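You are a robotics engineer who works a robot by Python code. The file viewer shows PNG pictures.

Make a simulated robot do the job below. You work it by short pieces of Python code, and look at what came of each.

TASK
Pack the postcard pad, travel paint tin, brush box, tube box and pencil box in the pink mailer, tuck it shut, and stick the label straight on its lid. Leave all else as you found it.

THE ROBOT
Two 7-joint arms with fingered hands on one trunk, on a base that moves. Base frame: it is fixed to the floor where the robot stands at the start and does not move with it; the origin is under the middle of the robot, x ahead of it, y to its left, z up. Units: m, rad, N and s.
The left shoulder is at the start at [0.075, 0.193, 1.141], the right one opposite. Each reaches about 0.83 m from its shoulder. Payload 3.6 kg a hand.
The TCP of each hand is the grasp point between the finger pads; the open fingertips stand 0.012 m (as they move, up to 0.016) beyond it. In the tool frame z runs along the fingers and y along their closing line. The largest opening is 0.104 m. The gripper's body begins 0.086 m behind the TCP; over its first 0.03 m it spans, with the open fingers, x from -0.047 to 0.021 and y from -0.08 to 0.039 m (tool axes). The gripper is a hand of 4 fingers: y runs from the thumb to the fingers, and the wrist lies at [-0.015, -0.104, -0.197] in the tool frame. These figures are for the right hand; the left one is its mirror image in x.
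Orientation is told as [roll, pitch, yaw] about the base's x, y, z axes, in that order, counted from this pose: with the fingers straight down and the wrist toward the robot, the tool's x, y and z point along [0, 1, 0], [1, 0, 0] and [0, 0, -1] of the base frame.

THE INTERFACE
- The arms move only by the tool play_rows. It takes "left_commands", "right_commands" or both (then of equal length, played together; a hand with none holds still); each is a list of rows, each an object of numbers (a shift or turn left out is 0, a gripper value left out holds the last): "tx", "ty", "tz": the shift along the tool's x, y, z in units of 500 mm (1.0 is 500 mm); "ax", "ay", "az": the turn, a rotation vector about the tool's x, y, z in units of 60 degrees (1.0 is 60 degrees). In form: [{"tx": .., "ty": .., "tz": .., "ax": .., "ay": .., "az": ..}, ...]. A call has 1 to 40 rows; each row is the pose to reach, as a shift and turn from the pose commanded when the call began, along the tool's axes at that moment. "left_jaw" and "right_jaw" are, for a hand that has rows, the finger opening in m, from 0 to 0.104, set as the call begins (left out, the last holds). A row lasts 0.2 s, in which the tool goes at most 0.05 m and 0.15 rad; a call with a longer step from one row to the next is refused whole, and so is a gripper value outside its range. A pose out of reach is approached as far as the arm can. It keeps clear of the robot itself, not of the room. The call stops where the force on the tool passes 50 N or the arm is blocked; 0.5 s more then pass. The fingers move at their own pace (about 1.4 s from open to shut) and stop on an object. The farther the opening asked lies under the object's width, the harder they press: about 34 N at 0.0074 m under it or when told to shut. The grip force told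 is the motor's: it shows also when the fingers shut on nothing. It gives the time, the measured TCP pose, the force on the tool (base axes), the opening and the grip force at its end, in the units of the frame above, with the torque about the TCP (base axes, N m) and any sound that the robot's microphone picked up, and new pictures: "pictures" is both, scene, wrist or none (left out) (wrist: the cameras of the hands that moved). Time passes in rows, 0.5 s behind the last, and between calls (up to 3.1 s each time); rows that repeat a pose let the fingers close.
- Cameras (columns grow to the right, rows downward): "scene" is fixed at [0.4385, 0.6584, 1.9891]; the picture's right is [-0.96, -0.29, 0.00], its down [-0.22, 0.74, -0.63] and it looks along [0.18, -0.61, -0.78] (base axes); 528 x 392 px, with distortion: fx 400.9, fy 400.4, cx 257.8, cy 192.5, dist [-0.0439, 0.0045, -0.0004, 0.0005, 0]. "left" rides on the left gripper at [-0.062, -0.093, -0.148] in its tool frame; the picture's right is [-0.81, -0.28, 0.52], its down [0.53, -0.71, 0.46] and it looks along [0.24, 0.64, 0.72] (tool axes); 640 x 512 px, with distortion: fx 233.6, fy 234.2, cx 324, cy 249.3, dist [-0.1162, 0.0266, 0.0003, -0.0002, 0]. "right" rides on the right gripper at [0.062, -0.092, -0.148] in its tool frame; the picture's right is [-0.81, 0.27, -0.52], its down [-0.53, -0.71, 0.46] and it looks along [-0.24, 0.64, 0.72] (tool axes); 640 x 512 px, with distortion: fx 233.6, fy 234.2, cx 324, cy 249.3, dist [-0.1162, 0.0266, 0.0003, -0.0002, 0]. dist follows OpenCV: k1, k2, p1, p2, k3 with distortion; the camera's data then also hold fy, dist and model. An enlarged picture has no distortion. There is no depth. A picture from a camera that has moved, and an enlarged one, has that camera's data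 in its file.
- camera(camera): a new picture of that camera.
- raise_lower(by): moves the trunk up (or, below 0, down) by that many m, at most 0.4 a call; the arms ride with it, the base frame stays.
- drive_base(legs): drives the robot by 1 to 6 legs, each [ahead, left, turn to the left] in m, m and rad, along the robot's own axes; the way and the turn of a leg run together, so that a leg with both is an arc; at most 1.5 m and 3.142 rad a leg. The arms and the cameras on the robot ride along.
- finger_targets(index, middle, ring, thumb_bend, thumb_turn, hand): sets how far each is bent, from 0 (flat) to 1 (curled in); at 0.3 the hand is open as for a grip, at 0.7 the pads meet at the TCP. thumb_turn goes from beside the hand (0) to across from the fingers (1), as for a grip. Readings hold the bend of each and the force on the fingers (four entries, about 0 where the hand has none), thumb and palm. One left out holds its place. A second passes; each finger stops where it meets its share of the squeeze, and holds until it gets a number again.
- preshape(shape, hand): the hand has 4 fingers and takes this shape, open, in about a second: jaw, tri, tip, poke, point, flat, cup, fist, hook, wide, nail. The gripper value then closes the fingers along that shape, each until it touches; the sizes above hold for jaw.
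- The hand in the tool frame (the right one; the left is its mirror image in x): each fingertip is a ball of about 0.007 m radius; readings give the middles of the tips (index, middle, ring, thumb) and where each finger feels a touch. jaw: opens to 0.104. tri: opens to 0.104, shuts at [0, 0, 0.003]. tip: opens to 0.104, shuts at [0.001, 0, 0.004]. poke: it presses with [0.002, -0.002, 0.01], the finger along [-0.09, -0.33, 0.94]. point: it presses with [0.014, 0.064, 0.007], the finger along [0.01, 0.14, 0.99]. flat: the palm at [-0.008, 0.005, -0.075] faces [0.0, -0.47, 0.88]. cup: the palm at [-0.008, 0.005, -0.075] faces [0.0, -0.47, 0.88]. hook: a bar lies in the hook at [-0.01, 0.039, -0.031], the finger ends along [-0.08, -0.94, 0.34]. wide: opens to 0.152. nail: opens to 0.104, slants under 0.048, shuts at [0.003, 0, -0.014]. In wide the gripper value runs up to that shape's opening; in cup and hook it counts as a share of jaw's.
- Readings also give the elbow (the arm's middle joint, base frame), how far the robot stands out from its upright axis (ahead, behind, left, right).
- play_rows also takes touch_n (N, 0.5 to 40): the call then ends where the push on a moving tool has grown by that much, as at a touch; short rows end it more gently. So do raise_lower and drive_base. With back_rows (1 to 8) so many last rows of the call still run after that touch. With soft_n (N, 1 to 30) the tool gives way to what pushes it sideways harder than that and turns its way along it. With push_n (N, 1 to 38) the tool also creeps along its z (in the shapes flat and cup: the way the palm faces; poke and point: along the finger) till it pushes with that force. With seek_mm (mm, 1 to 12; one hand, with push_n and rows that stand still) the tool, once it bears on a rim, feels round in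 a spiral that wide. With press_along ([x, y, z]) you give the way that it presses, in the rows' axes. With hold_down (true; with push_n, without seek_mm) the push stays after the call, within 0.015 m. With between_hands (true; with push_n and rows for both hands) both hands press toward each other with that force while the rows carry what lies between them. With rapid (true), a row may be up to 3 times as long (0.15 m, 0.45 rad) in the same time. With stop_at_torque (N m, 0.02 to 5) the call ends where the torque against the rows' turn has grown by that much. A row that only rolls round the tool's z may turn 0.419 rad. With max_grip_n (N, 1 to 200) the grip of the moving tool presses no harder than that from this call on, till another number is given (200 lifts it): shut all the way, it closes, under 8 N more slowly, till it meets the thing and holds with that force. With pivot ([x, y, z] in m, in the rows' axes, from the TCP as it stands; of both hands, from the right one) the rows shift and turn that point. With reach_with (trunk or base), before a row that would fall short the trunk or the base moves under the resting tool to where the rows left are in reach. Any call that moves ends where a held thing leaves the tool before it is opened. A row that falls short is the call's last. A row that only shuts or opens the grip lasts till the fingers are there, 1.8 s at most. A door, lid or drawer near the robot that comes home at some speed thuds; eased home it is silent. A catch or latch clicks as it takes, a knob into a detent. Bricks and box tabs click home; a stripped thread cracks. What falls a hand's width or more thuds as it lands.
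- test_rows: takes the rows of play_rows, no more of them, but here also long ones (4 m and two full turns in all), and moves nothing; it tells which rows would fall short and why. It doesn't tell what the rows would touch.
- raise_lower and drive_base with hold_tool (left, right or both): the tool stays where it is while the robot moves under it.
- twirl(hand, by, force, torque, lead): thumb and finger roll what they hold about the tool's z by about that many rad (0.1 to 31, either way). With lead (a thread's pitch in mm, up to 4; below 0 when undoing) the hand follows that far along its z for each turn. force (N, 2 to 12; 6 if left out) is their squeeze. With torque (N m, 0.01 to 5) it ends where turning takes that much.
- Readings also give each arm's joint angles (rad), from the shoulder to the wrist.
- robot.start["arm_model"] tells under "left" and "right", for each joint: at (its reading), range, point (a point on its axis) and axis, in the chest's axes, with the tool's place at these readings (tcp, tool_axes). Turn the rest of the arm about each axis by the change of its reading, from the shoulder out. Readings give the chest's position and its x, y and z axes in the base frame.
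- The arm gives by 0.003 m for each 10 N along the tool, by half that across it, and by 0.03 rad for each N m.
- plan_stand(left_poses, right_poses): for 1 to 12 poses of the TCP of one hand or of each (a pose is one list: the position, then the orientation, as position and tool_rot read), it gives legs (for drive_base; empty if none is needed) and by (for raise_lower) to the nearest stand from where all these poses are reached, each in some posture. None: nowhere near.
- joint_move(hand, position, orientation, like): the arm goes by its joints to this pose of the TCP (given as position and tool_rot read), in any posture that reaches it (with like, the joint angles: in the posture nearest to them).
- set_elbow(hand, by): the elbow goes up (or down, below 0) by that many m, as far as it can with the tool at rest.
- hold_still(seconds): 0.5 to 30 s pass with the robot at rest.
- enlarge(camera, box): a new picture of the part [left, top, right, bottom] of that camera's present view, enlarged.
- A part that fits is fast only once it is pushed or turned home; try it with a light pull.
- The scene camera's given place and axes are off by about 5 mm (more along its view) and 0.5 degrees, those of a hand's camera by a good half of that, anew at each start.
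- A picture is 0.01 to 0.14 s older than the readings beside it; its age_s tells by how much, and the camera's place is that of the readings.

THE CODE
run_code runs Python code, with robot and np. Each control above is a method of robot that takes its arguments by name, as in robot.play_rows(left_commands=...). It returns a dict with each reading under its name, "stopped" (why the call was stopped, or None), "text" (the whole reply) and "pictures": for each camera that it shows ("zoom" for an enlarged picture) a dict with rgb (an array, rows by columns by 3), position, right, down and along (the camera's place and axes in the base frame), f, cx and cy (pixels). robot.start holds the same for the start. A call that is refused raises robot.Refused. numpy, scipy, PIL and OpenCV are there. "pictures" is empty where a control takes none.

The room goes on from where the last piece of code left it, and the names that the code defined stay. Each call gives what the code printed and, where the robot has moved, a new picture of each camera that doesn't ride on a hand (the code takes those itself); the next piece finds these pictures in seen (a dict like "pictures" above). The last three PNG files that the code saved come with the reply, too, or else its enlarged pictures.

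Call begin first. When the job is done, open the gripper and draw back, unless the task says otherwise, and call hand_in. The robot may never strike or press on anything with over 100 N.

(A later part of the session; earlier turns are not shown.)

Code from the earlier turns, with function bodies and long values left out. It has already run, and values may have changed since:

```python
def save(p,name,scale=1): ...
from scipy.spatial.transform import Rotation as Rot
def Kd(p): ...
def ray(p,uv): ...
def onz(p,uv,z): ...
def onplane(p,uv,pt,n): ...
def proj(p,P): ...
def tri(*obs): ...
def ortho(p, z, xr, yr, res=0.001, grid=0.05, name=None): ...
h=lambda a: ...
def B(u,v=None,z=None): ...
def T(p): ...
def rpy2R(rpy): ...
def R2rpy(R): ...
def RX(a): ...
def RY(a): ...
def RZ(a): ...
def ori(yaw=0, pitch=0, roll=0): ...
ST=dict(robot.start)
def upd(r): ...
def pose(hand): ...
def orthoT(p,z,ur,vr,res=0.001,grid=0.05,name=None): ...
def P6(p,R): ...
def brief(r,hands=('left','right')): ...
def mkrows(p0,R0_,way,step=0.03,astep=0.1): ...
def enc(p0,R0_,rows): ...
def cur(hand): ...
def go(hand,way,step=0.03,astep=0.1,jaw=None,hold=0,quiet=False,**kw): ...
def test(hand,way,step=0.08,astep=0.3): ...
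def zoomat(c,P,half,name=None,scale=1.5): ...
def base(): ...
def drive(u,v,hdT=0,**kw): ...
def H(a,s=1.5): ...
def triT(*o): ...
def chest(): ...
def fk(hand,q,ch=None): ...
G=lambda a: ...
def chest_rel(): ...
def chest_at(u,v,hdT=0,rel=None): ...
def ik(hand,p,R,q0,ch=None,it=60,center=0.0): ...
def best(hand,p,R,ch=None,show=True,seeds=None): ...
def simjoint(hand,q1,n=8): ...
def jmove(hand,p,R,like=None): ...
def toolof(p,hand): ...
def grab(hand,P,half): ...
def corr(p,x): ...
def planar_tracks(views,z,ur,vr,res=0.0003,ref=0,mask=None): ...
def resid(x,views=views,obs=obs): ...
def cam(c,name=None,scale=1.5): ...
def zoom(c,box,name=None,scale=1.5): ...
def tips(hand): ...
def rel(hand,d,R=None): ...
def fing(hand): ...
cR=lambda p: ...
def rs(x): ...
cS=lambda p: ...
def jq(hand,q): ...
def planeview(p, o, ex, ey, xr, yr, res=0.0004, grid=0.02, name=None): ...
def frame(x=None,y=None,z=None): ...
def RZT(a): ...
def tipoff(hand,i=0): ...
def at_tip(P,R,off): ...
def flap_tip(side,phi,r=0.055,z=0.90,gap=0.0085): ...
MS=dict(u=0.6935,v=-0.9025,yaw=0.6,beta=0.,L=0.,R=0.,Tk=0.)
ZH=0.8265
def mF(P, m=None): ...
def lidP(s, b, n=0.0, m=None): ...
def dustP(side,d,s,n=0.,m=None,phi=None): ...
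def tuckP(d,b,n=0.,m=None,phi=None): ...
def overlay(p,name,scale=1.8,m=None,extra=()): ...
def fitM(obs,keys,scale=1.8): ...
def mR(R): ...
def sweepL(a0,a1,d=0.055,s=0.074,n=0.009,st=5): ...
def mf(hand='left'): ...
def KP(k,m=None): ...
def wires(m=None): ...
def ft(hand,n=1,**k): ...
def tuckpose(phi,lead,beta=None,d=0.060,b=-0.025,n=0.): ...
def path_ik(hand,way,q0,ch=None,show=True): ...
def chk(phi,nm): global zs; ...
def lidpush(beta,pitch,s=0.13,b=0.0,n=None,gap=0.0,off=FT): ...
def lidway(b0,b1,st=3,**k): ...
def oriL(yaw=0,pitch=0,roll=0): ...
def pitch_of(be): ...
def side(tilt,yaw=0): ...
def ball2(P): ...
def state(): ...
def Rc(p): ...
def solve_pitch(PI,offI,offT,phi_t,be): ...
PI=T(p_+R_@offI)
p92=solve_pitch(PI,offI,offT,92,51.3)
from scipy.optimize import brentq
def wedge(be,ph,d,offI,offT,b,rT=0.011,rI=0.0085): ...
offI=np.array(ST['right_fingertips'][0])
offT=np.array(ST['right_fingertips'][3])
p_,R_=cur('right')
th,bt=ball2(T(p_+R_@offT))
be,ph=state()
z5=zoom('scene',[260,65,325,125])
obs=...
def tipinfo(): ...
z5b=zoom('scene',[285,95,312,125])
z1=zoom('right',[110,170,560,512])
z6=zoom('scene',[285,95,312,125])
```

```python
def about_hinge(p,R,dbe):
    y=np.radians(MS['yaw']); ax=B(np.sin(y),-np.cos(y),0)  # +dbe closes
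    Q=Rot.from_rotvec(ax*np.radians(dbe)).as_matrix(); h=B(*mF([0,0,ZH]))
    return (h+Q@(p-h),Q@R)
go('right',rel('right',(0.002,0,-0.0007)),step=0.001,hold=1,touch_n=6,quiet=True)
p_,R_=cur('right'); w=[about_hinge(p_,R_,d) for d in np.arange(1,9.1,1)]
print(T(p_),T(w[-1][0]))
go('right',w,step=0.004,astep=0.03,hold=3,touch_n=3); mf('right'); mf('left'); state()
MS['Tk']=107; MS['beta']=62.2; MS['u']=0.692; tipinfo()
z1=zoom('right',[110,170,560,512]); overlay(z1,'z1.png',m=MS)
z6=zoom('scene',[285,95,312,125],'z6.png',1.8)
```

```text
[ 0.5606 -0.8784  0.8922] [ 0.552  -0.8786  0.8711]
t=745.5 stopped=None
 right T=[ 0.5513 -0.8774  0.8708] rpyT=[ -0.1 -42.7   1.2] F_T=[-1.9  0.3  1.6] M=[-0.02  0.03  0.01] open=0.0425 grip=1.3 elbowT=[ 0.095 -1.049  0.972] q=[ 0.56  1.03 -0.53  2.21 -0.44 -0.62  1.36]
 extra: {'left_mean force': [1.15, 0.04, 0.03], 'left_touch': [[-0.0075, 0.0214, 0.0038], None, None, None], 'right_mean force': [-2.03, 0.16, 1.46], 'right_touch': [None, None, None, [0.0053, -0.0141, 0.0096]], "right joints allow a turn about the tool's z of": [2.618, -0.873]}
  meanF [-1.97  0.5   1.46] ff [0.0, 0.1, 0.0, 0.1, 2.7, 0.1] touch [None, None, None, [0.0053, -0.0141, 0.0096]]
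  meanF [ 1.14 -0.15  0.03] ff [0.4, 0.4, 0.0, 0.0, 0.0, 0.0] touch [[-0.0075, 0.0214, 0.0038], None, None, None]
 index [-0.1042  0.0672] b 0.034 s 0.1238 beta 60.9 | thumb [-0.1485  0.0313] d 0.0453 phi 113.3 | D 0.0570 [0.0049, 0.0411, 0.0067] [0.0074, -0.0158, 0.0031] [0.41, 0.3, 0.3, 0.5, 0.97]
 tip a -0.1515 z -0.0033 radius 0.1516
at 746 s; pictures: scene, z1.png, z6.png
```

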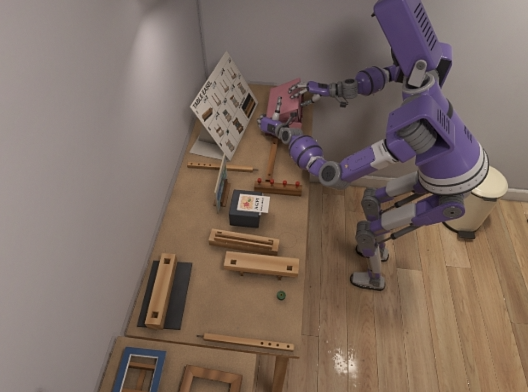

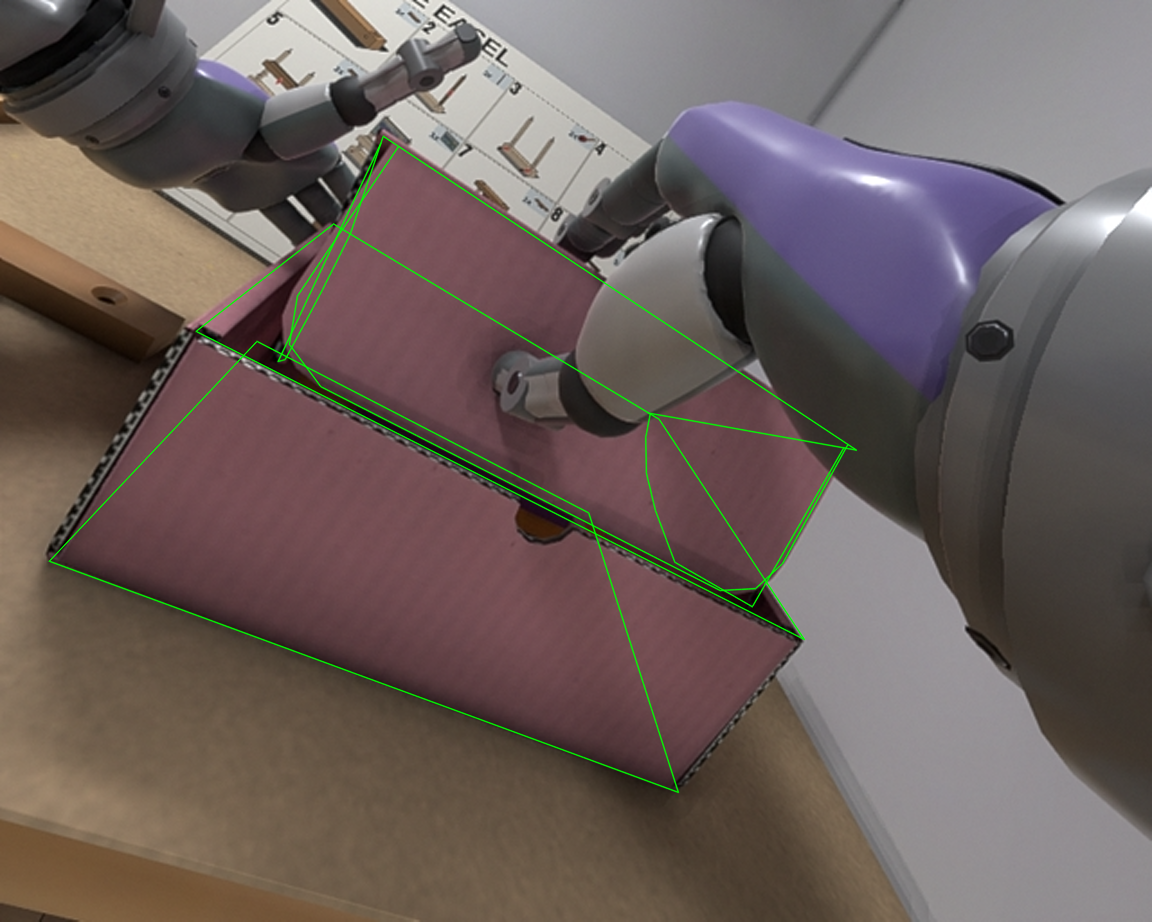

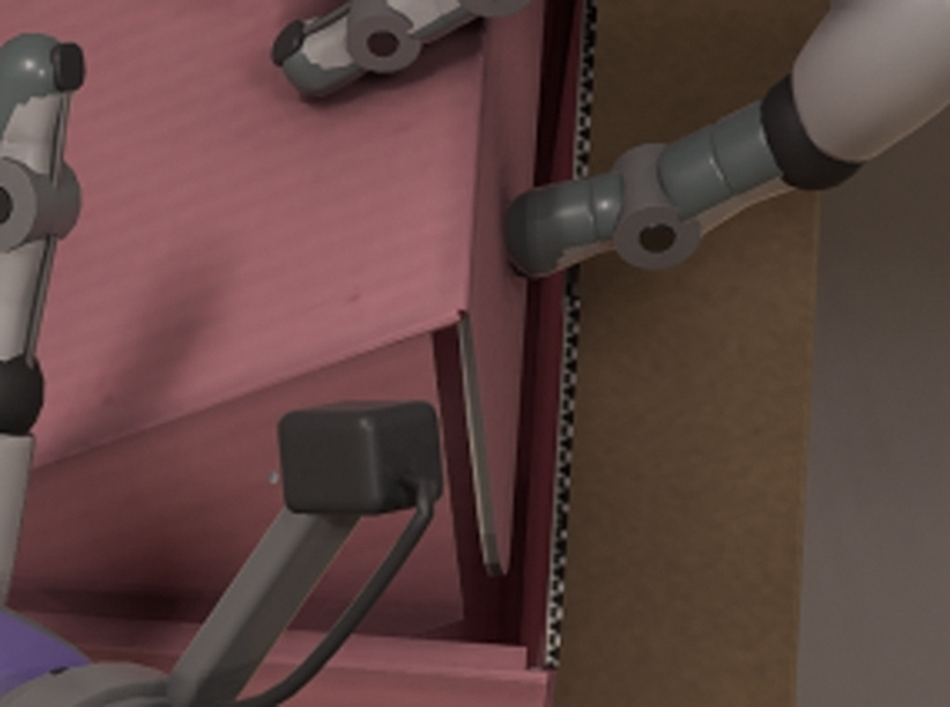

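```python
p_,R_=cur('right'); w=[about_hinge(p_,R_,d) for d in np.arange(0.9,4.6,0.9)]
go('right',w,step=0.004,astep=0.03,hold=3,touch_n=2.5); mf('right'); mf('left'); state()
z6=zoom('scene',[285,95,312,125],'z6.png',1.8)
ft('right',1,thumb_bend=0.5); ft('right',1,thumb_bend=0.35); mf('right'); state()
MS['Tk']=102; MS['beta']=66; tipinfo()
z1=zoom('right',[110,170,560,512]); overlay(z1,'z1.png',m=MS)
z7=zoom('scene',[275,85,320,130],'z7.png',1.8)
```

```text
t=747.3 stopped=None
 right T=[ 0.5473 -0.8778  0.8582] rpyT=[  0.5 -46.9   0.9] F_T=[-2.3 -0.1  1.4] M=[-0.02  0.05  0.01] open=0.0424 grip=1.3 elbowT=[ 0.078 -1.028  0.948] q=[ 0.43  0.93 -0.45  2.15 -0.66 -0.52  1.46]
 extra: {'left_mean force': [1.02, 0.09, 0.42], 'left_touch': [[-0.0072, 0.0213, 0.0041], [0.0107, 0.0207, 0.004], None, None], 'right_mean force': [-2.48, -0.24, 1.29], 'right_touch': [None, None, None, [0.0054, -0.0147, 0.0092]], "right joints allow a turn about the tool's z of": [2.793, -5.061]}
  meanF [-2.48  0.18  1.29] ff [0.0, 0.1, 0.0, 0.1, 3.0, 0.0] touch [None, None, None, [0.0054, -0.0147, 0.0092]]
  meanF [ 1.02 -0.08  0.42] ff [0.6, 0.4, 0.2, 0.0, 0.1, 0.0] touch [[-0.0072, 0.0213, 0.0041], [0.0107, 0.0207, 0.004], None, None]
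 index [-0.111   0.0572] b 0.034 s 0.1246 beta 66.4 | thumb [-0.1526  0.0176] d 0.0448 phi 110.9 | D 0.0574 [0.0049, 0.0411, 0.0067] [0.0051, -0.0162, 0.0033] [0.41, 0.3, 0.3, 0.5, 0.98]
{'thumb_bend': 0.5} [[0.006, 0.042, 0.007], [-0.012, 0.059, 0.004], [-0.028, 0.061, -0.0], [0.001, -0.034, 0.002]] [0.4, 0.3, 0.3, 0.5, 0.99]
{'thumb_bend': 0.35} [[0.006, 0.042, 0.007], [-0.012, 0.059, 0.004], [-0.028, 0.061, -0.0], [-0.001, -0.044, 0.004]] [0.4, 0.3, 0.3, 0.35, 0.99]
  meanF [ 1.11  2.04 12.23] ff [0.0, 0.0, 0.0, 0.1, 17.1, 0.1] touch [None, None, None, [0.0019, -0.0486, 0.0115]]
 index [-0.1101  0.068 ] b 0.036 s 0.1292 beta 61.8 | thumb [-0.1709  0.007 ] d 0.0740 phi 97.3 | D 0.0861 [0.0063, 0.042, 0.0071] [-0.0006, -0.044, 0.004] [0.4, 0.3, 0.3, 0.35, 0.99]
 tip a -0.1576 z -0.0123 radius 0.1581
at 750 s; pictures: scene, z6.png, z1.png, z7.png
```

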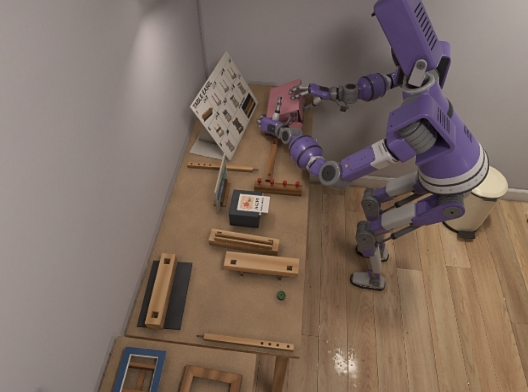

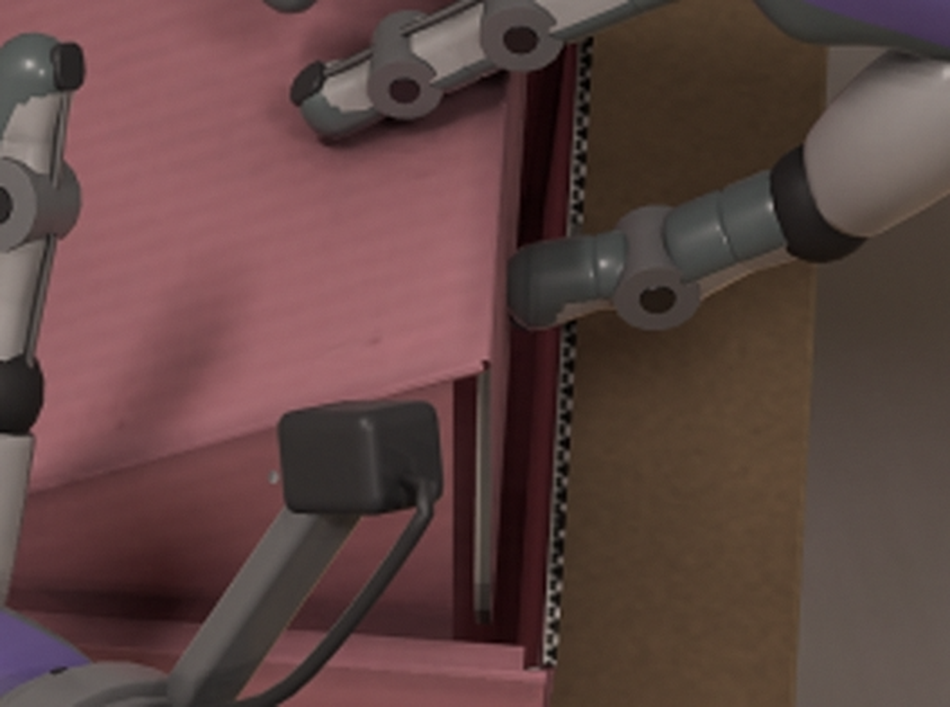

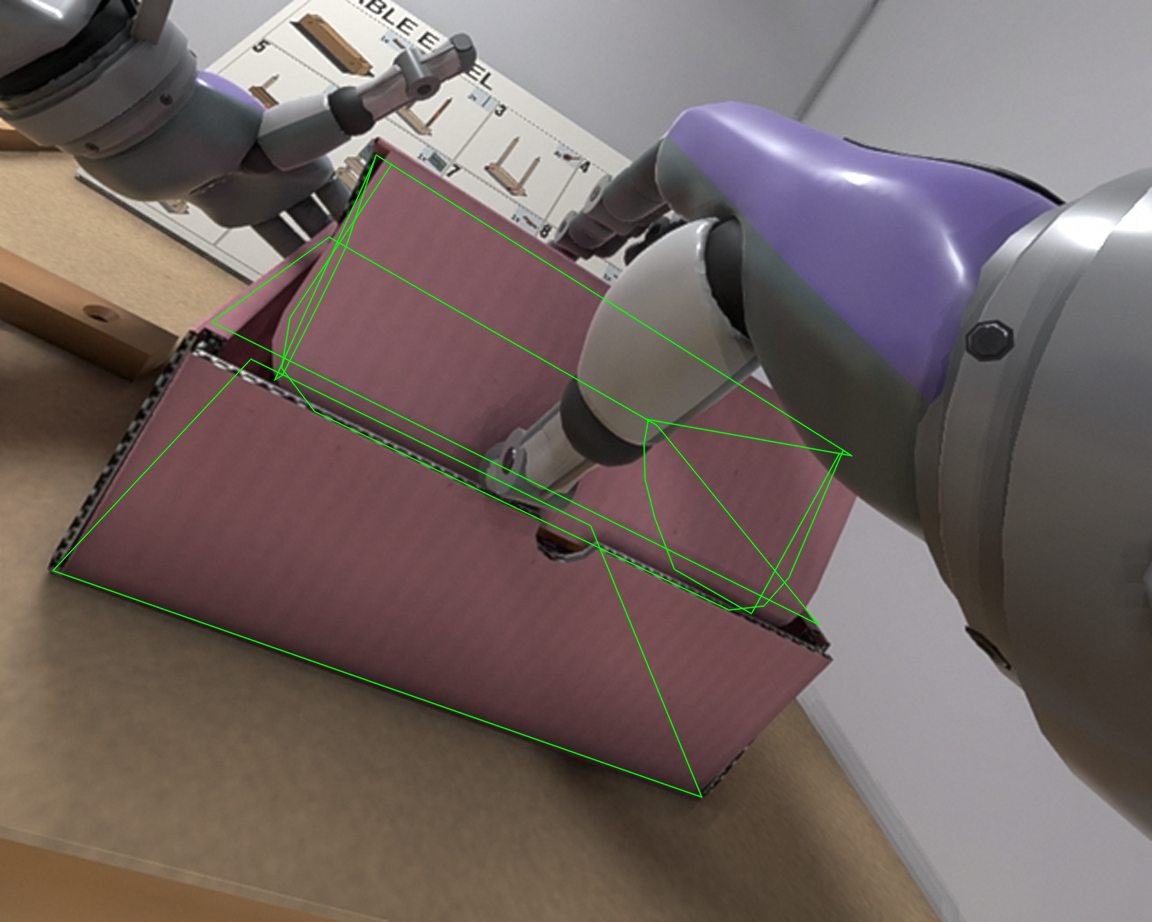

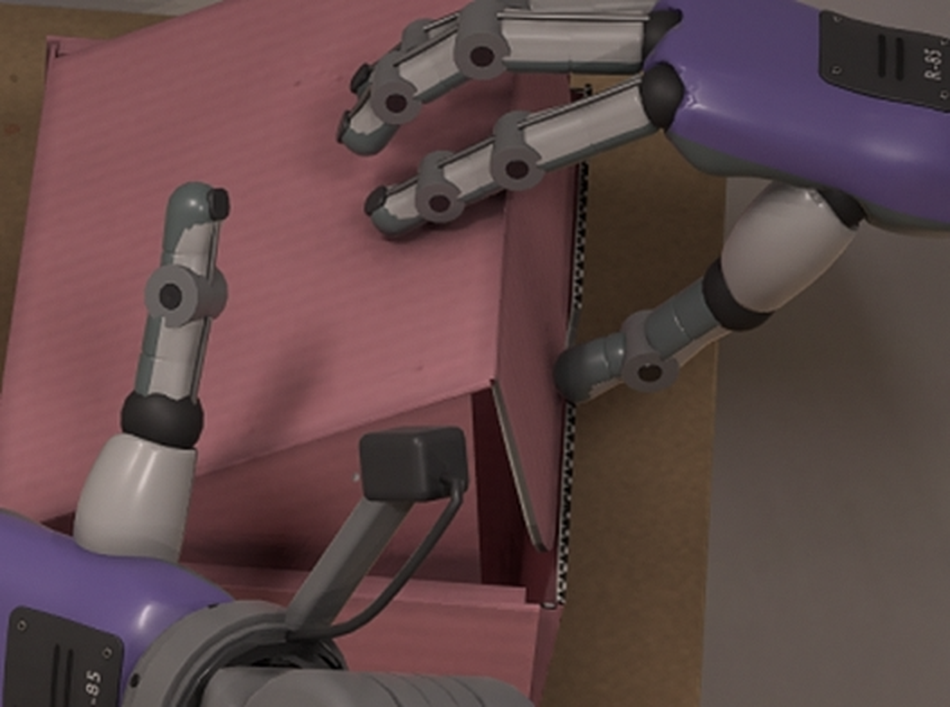

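```python
ft('right',1,thumb_bend=0.6); mf('right'); state()
r=robot.hold_still(seconds=0.5); upd(r); mf('right'); mf('left'); state(); print([l for l in r['text'].split('\n') if 'sound' in l or 'heard' in l])
z1=zoom('right',[110,170,560,512]); overlay(z1,'z1.png',m=MS)
z7=zoom('scene',[275,85,320,130],'z7.png',1.8)
```

```text
{'thumb_bend': 0.6} [[0.006, 0.043, 0.007], [-0.012, 0.059, 0.004], [-0.028, 0.061, -0.0], [0.001, -0.035, 0.003]] [0.4, 0.3, 0.3, 0.46, 0.99]
  meanF [-0.55  0.78  5.67] ff [0.6, 0.0, 0.0, 0.0, 4.2, 0.0] touch [[0.0057, 0.0374, 0.009], None, None, [0.0041, -0.0375, 0.0105]]
 index [-0.1078  0.0603] b 0.034 s 0.1233 beta 64.5 | thumb [-0.1639  0.006 ] d 0.0647 phi 101.4 | D 0.0780 [0.006, 0.0428, 0.0072] [0.0011, -0.0351, 0.0032] [0.4, 0.3, 0.3, 0.46, 0.99]
  meanF [-2.48  0.45  3.51] ff [0.6, 0.0, 0.1, 0.0, 4.1, 0.1] touch [[0.0062, 0.0362, 0.0086], None, None, [0.0038, -0.0373, 0.0103]]
  meanF [0.95 0.19 0.22] ff [0.5, 0.4, 0.1, 0.0, 0.1, 0.0] touch [[-0.0062, 0.0208, 0.0045], [0.01, 0.0201, 0.0041], None, None]
 index [-0.1078  0.0603] b 0.035 s 0.1233 beta 64.5 | thumb [-0.1639  0.006 ] d 0.0647 phi 101.5 | D 0.0780 [0.006, 0.0428, 0.0072] [0.0011, -0.0351, 0.0032] [0.4, 0.3, 0.3, 0.46, 0.99]
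[]
at 752 s; pictures: scene, z1.png, z7.png
```

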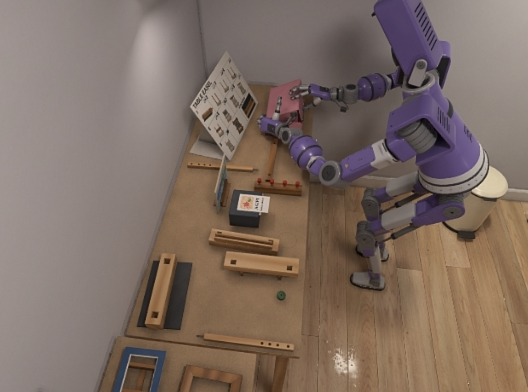

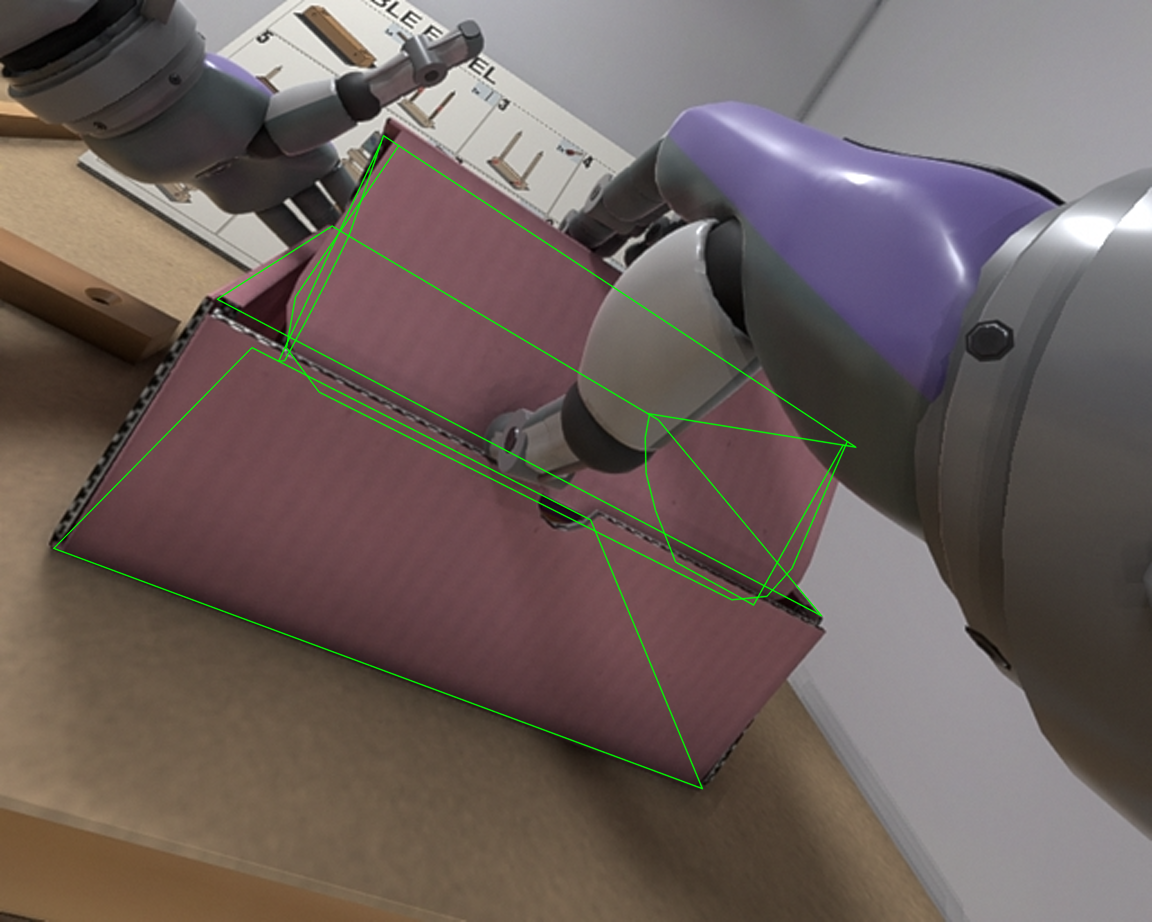

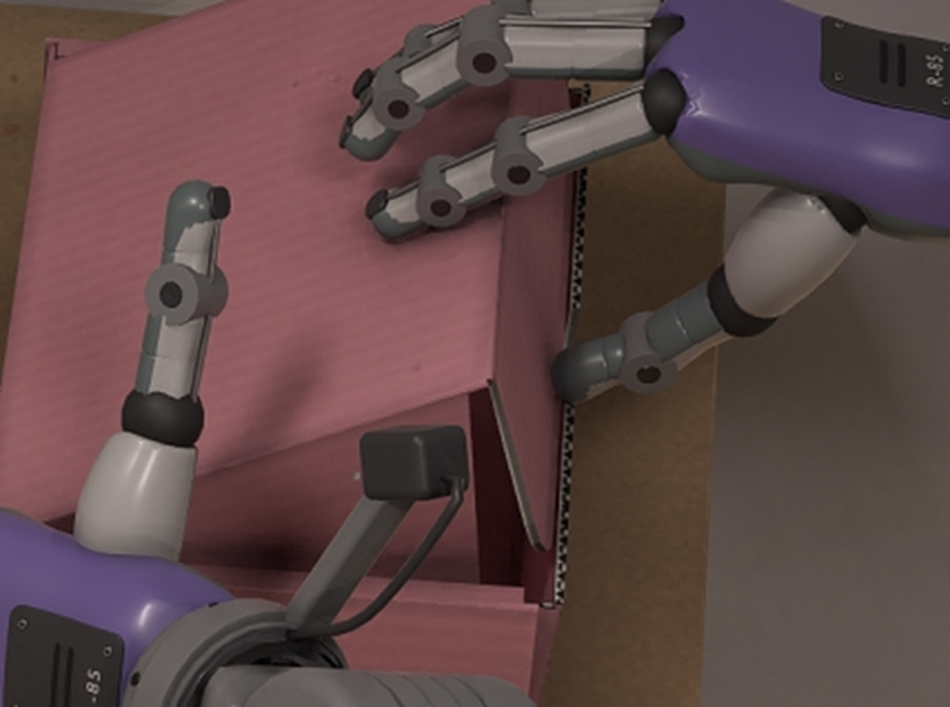

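```python
offI=np.array(ST['right_fingertips'][0])
p_,R_=cur('right'); PI=T(p_+R_@offI); i0,bi=ball2(PI); print(i0,bi)
def idx(be,pitch,s=0.124,n=0.0085,b=None):
    B_=np.radians(be); q=s*np.array([-np.sin(B_),np.cos(B_)])+n*np.array([np.cos(B_),np.sin(B_)])
    return at_tip(mF([q[0],bi if b is None else b,ZH+q[1]]),oriL(MS['yaw'],pitch),offI)
w=[at_tip(PI,oriL(MS['yaw'],p),offI) for p in (-44,-41,-38)]+[idx(67,-34),idx(68,-30),idx(70,-25),idx(72,-20)]
print([np.round(ball2(T(p+R@offI))[0],4) for p,R in w])
go('right',w,step=0.004,astep=0.04,hold=3,touch_n=8); mf('right'); mf('left'); be,_=state()
MS.update({'beta':be,'Tk':98})
z1=zoom('right',[110,170,560,512]); overlay(z1,'z1.png',m=MS)
z7=zoom('scene',[275,85,320,130],'z7.png',1.8)
```

```text
[-0.1081  0.0601] 0.03372402809424121
[array([-0.1081,  0.0601]), array([-0.1081,  0.0601]), array([-0.1081,  0.0601]), array([-0.1108,  0.0563]), array([-0.1118,  0.0543]), array([-0.1136,  0.0504]), array([-0.1153,  0.0464])]
  off target by 0.0154
t=753.0 stopped=stopped in row 4 (right hand): the held thing left the tool; the commanded pose is now the measured one
 right T=[ 0.5484 -0.8788  0.8616] rpyT=[ -0.  -43.9   1.5] F_T=[-0.7  1.5  1.3] M=[-0.01 -0.03  0.02] open=0.0656 grip=0.0 elbowT=[ 0.084 -1.043  0.968] q=[ 0.49  1.   -0.5   2.18 -0.53 -0.57  1.4 ]
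 extra: {'left_touch': [[-0.0054, 0.021, 0.0043], [0.0114, 0.0212, 0.004], None, None], 'right_touch': [[0.0061, 0.0377, 0.0084], None, None, None], "right joints allow a turn about the tool's z of": [2.618, -5.061], 'stopped in row 4 (right hand)': 'the held thing left the tool; the commanded pose is now the measured one'}
  meanF [-2.48  0.45  3.51] ff [0.6, 0.0, 0.0, 0.0, 0.0, 0.0] touch [[0.0061, 0.0377, 0.0084], None, None, None]
  meanF [0.95 0.19 0.22] ff [0.5, 0.3, 0.1, 0.1, 0.1, 0.0] touch [[-0.0054, 0.021, 0.0043], [0.0114, 0.0212, 0.004], None, None]
 index [-0.107   0.0605] b 0.034 s 0.1227 beta 64.3 | thumb [-0.1672  0.0072] d 0.0656 phi 98.5 | D 0.0804 [0.006, 0.0435, 0.0067] [0.0014, -0.0368, 0.0033] [0.39, 0.3, 0.3, 0.46, 0.99]
at 753 s; pictures: scene, z1.png, z7.png
```

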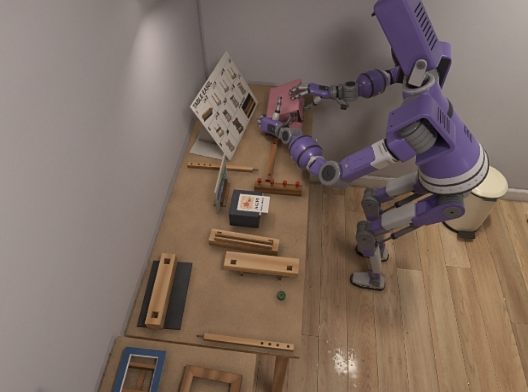

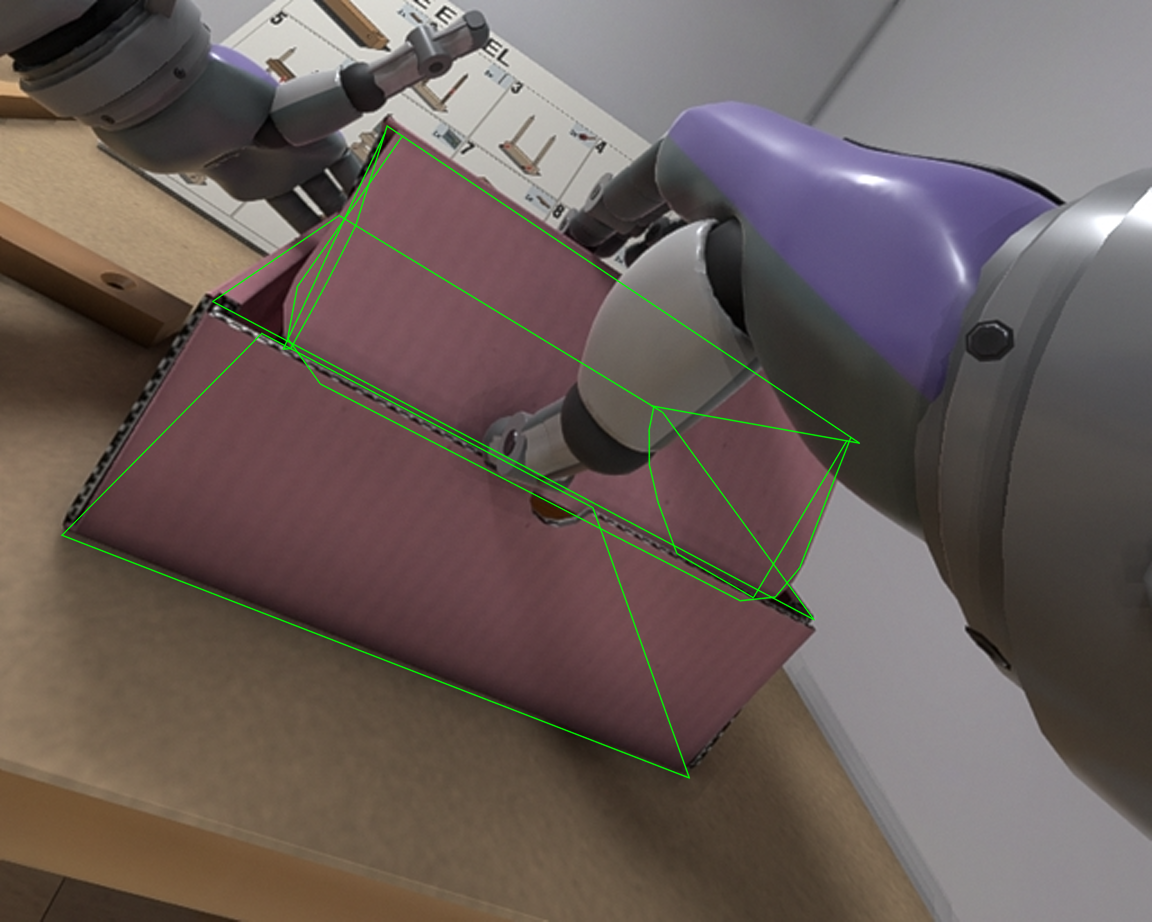

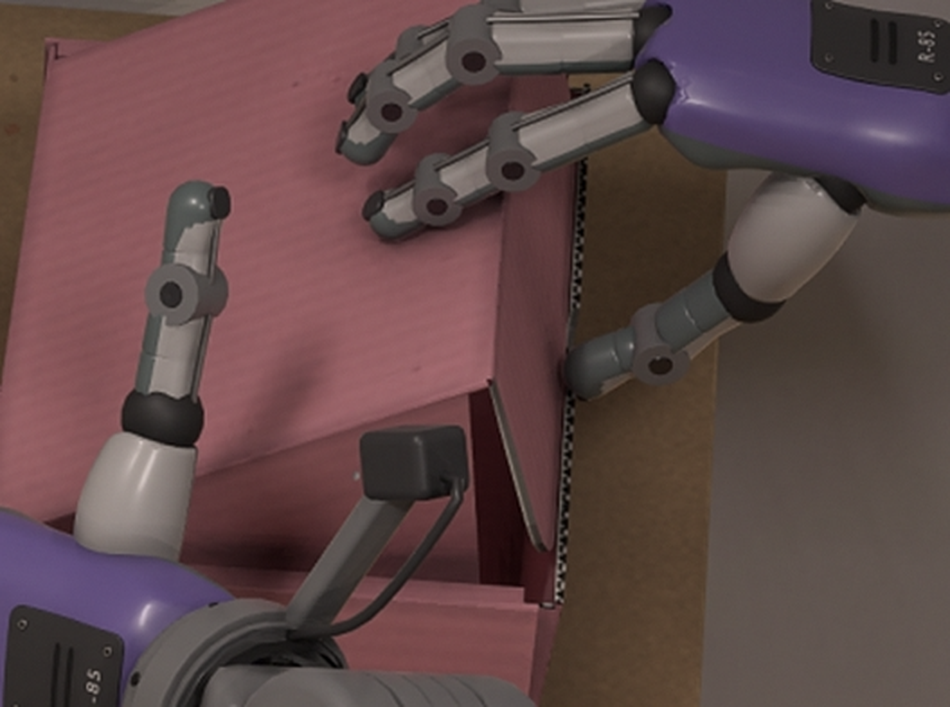

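```python
offI=np.array(ST['right_fingertips'][0])
w=[idx(65,-40),idx(66,-36),idx(67,-32),idx(68.5,-28),idx(70.5,-24),idx(73,-20)]
go('right',w,step=0.004,astep=0.04,hold=3,touch_n=8); mf('right'); mf('left'); be,_=state()
MS.update({'beta':be,'Tk':97})
z1=zoom('right',[110,170,560,512]); overlay(z1,'z1.png',m=MS)
z7=zoom('scene',[275,85,320,130],'z7.png',1.8)
```

```text
t=756.3 stopped=None
 right T=[ 0.5295 -0.8795  0.8615] rpyT=[ -0.1 -19.7   1.8] F_T=[ 1.  -0.3  1.8] M=[ 0.   -0.05  0.04] open=0.0673 grip=1.0 elbowT=[ 0.137 -1.072  1.024] q=[ 0.92  1.16 -0.74  2.26  0.32 -0.89  0.99]
 extra: {'left_mean force': [0.45, -0.01, 0.55], 'right_mean force': [1.33, 0.18, 1.85], 'right_touch': [[0.0062, 0.042, 0.0115], None, None, None], "right joints allow a turn about the tool's z of": [1.222, -0.524]}
  meanF [ 1.34 -0.05  1.85] ff [1.9, 0.0, 0.0, 0.0, 0.0, 0.0] touch [[0.0062, 0.042, 0.0115], None, None, None]
  meanF [ 0.44 -0.09  0.55] ff [0.3, 0.2, 0.0, 0.1, 0.0, 0.0] touch [[-0.0054, 0.021, 0.0043], [0.0114, 0.0212, 0.004], None, None]
 index [-0.1178  0.0441] b 0.034 s 0.1256 beta 73.1 | thumb [-0.1954  0.0195] d 0.0529 phi 54.5 | D 0.0814 [0.0062, 0.0446, 0.0062] [0.0014, -0.0368, 0.0033] [0.38, 0.3, 0.3, 0.47, 0.99]
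at 756 s; pictures: scene, z1.png, z7.png
```

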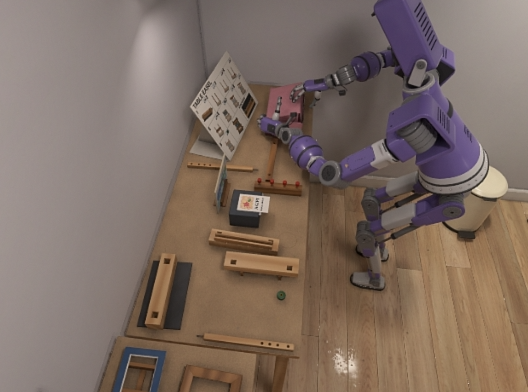

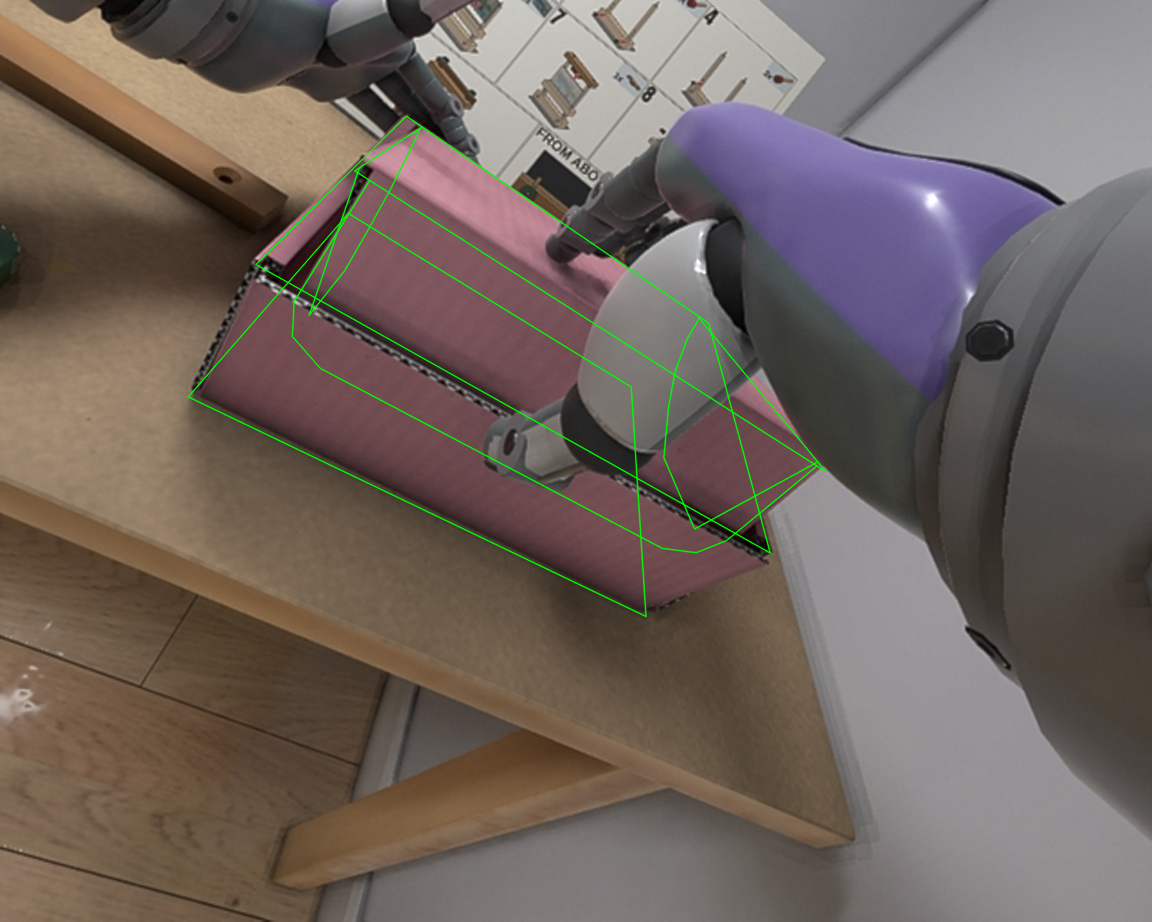

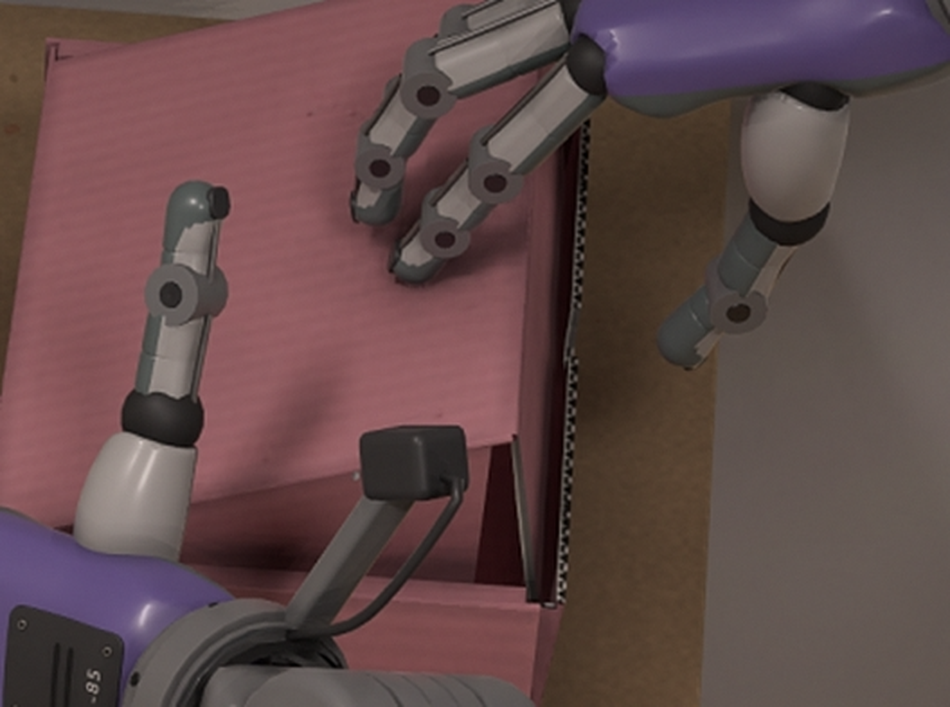

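```python
offI=np.array(ST['right_fingertips'][0])
def snd(r=None):
    return [ (k,v) for k,v in ST.items() if 'sound' in k or 'hear' in k or 'micro' in k]
for b0,b1,p0,p1 in [(73,80,-20,-16),(80,86,-16,-12),(86,89.5,-12,-10)]:
    w=[idx(b,p,s=0.1256) for b,p in zip(np.linspace(b0,b1,5)[1:],np.linspace(p0,p1,5)[1:])]
    r=go('right',w,step=0.004,astep=0.04,hold=2,touch_n=6,quiet=True); mf('right'); be,_=state(); print(r['stopped'] if r else None,snd())
MS.update({'beta':be,'Tk':90})
z1=zoom('right',[110,170,560,512]); overlay(z1,'z1.png',m=MS)
z7=zoom('scene',[275,85,320,130],'z7.png',1.8)
```

```text
meanF [ 0.49 -0.3   1.28] ff [1.8, 0.0, 0.0, 0.1, 0.0, 0.1] touch [[0.0055, 0.0417, 0.0109], None, None, None]
 index [-0.1241  0.0302] b 0.034 s 0.1274 beta 79.9 | thumb [-0.2031  0.0106] d 0.0525 phi 37.5 | D 0.0815 [0.0062, 0.0446, 0.0062] [0.0014, -0.0368, 0.0033] [0.38, 0.3, 0.3, 0.47, 0.99]
None []
  meanF [ 0.34 -0.06  1.27] ff [1.5, 0.1, 0.0, 0.0, 0.0, 0.1] touch [[0.0055, 0.0423, 0.0119], None, None, None]
 index [-0.127   0.0163] b 0.033 s 0.1278 beta 86.3 | thumb [-0.2065  0.0036] d 0.0515 phi 20.2 | D 0.0805 [0.0058, 0.0436, 0.0074] [0.0014, -0.0368, 0.0033] [0.39, 0.3, 0.3, 0.46, 0.99]
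None []
  meanF [0.63 0.09 0.9 ] ff [1.2, 0.1, 0.1, 0.0, 0.1, 0.1] touch [[0.0058, 0.0426, 0.0122], None, None, None]
 index [-0.1268  0.0096] b 0.032 s 0.1269 beta 89.3 | thumb [-0.2067 -0.0002] d 0.0511 phi 12.4 | D 0.0805 [0.0058, 0.0436, 0.0074] [0.0014, -0.0368, 0.0033] [0.39, 0.3, 0.3, 0.46, 0.99]
None []
at 761 s; pictures: scene, z1.png, z7.png
```

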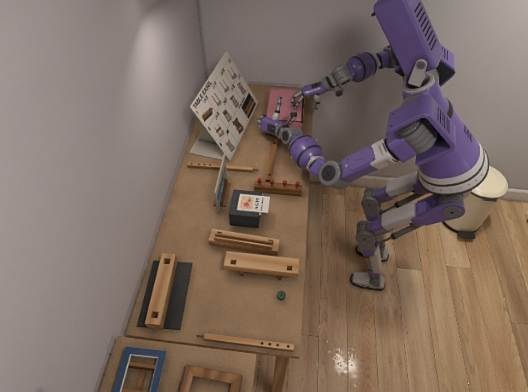

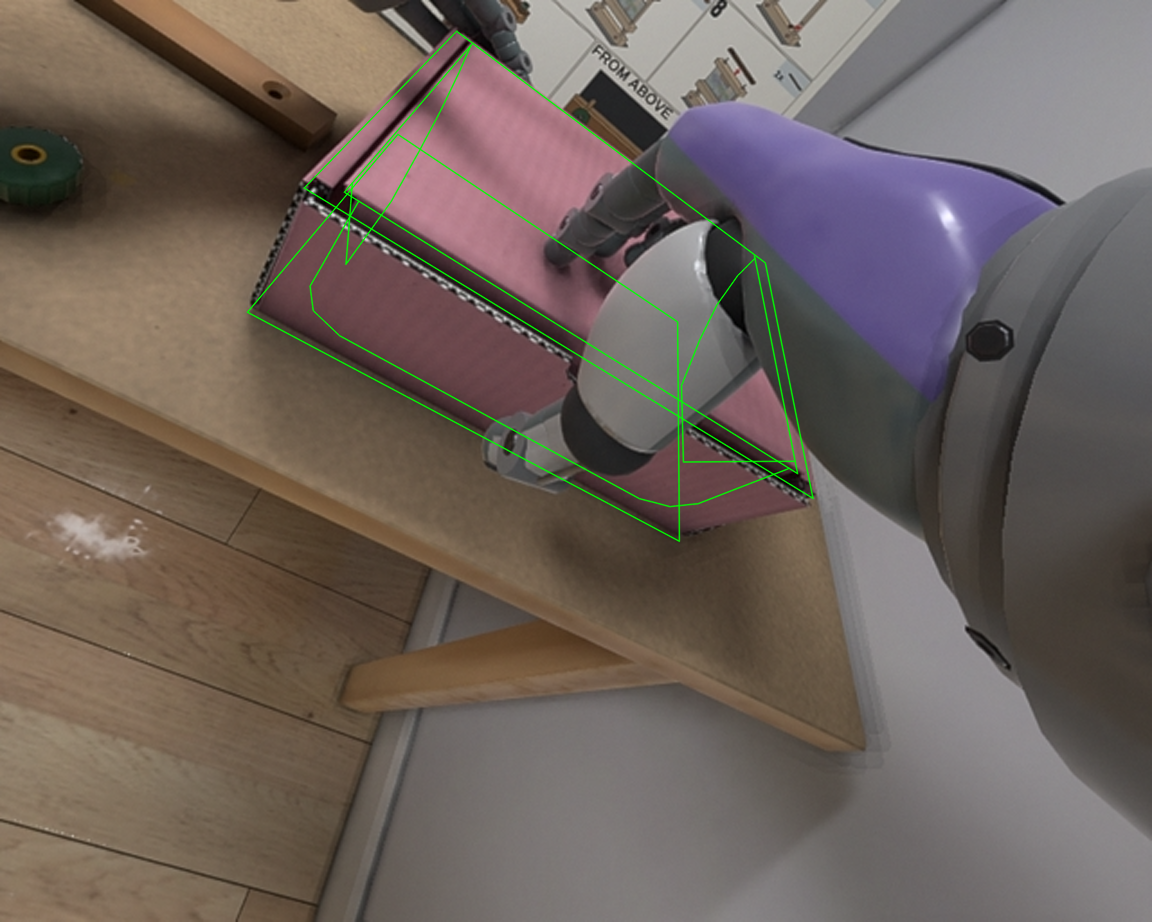

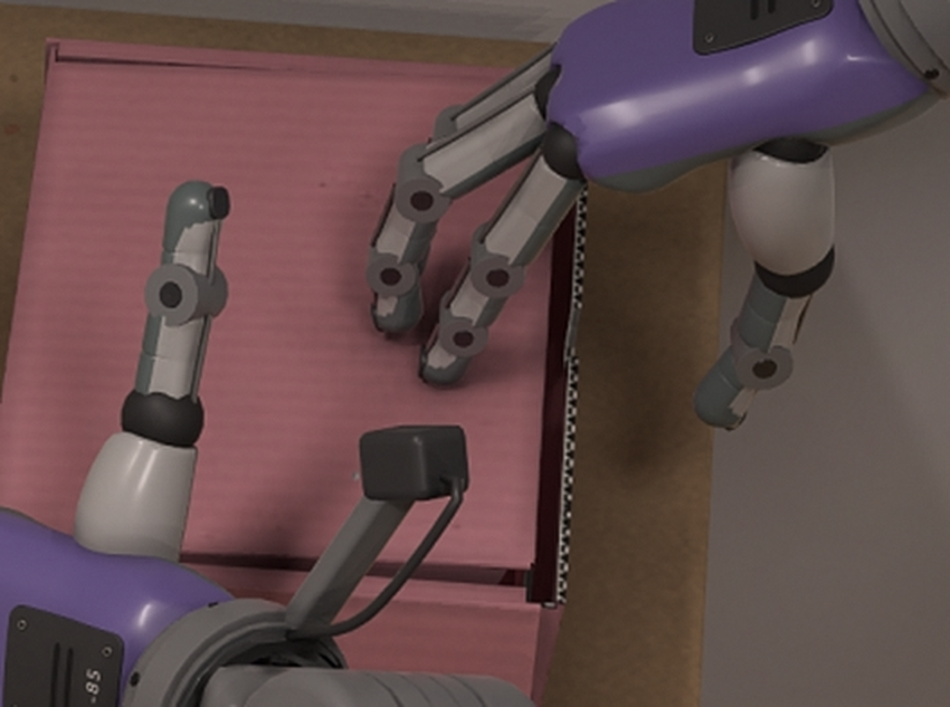

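```python
for i in range(4):
    r=go('right',rel('right',(0,0,-0.002)),step=0.001,hold=2,touch_n=4,quiet=True); mf('right'); be,_=state()
    txt=ST.get('text','')
    print([l for l in txt.split('\n') if any(w in l for w in ('sound','click','heard','stopped'))])
    if ST['right_finger forces'][0]+ST['right_finger forces'][1]>5: break
print(list(ST.keys()))
z1=zoom('right',[200,180,400,340],'z1.png',1.8)
z7=zoom('scene',[275,85,320,130],'z7.png',1.8)
```

```text
meanF [ 0.39 -0.03  1.16] ff [1.1, 0.0, 0.0, 0.1, 0.0, 0.1] touch [[0.0065, 0.0426, 0.0124], None, None, None]
 index [-0.1267  0.006 ] b 0.034 s 0.1266 beta 90.9 | thumb [-0.2066 -0.0038] d 0.0510 phi 9.9 | D 0.0805 [0.0058, 0.0436, 0.0074] [0.0014, -0.0368, 0.0033] [0.39, 0.3, 0.3, 0.46, 0.99]
[]
  meanF [ 0.4  -0.49  0.59] ff [0.7, 0.1, 0.0, 0.0, 0.1, 0.1] touch [[0.0066, 0.043, 0.0123], None, None, None]
 index [-0.1275  0.0029] b 0.033 s 0.1273 beta 92.3 | thumb [-0.2074 -0.0069] d 0.0518 phi 7.6 | D 0.0805 [0.0058, 0.0436, 0.0074] [0.0014, -0.0368, 0.0033] [0.39, 0.3, 0.3, 0.46, 0.99]
[]
  meanF [0.12 0.34 1.35] ff [0.9, 0.1, 0.1, 0.0, 0.1, 0.1] touch [[0.0059, 0.0419, 0.0127], None, None, None]
 index [-0.1268  0.0026] b 0.032 s 0.1266 beta 92.5 | thumb [-0.2051 -0.0073] d 0.0495 phi 8.0 | D 0.0789 [0.006, 0.042, 0.007] [0.0014, -0.0368, 0.0033] [0.4, 0.3, 0.3, 0.46, 0.99]
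[]
  meanF [0.35 0.2  1.97] ff [1.6, 0.0, 0.0, 0.0, 0.1, 0.0] touch [[0.0059, 0.0427, 0.0116], None, None, None]
 index [-0.129   0.0008] b 0.034 s 0.1288 beta 93.2 | thumb [-0.2073 -0.0092] d 0.0518 phi 6.7 | D 0.0789 [0.006, 0.042, 0.007] [0.0014, -0.0368, 0.0033] [0.4, 0.3, 0.3, 0.46, 0.99]
[]
['stopped', 'text', 'clock', 'left_position', 'left_tool_rot', 'left_force', 'left_moment', 'left_opening', 'left_finger_force', 'left_shape', 'left_bend', 'left_finger forces', 'left_fingertips', 'left_joint angles', 'left_elbow', 'right_position', 'right_tool_rot', 'right_force', 'right_moment', 'right_opening', 'right_finger_force', 'right_shape', 'right_bend', 'right_finger forces', 'right_fingertips', 'right_joint angles', 'right_elbow', 'trunk travel left (down, up)', 'robot x, y, heading', 'stands out', 'chest position', 'chest axes', 'pictures', 'arm_model', 'left hand out of reach, approached as far as the arm can', "left joints allow a turn about the tool's z of", 'right hand out of reach, approached as far as the arm can', "right joints allow a turn about the tool's z of", 'left_mean force', 'right_mean force', 'right_touch', 'stopped in row 6 (right hand)', 'stopped in row 7 (right hand)', 'stopped in row 5 (right hand)', 'stopped in row 9 (right hand)', 'stopped in row 12 (right hand)', 'stopped in row 10 (left hand)', 'stopped in row 11 (left hand)', 'stopped in row 8 (left hand)', 'stopped in row 12 (left hand)', 'right_still pressing with', 'left_touch', 'left_still pressing with', 'stopped in row 4 (right hand)']
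at 765 s; pictures: scene, z1.png, z7.png
```

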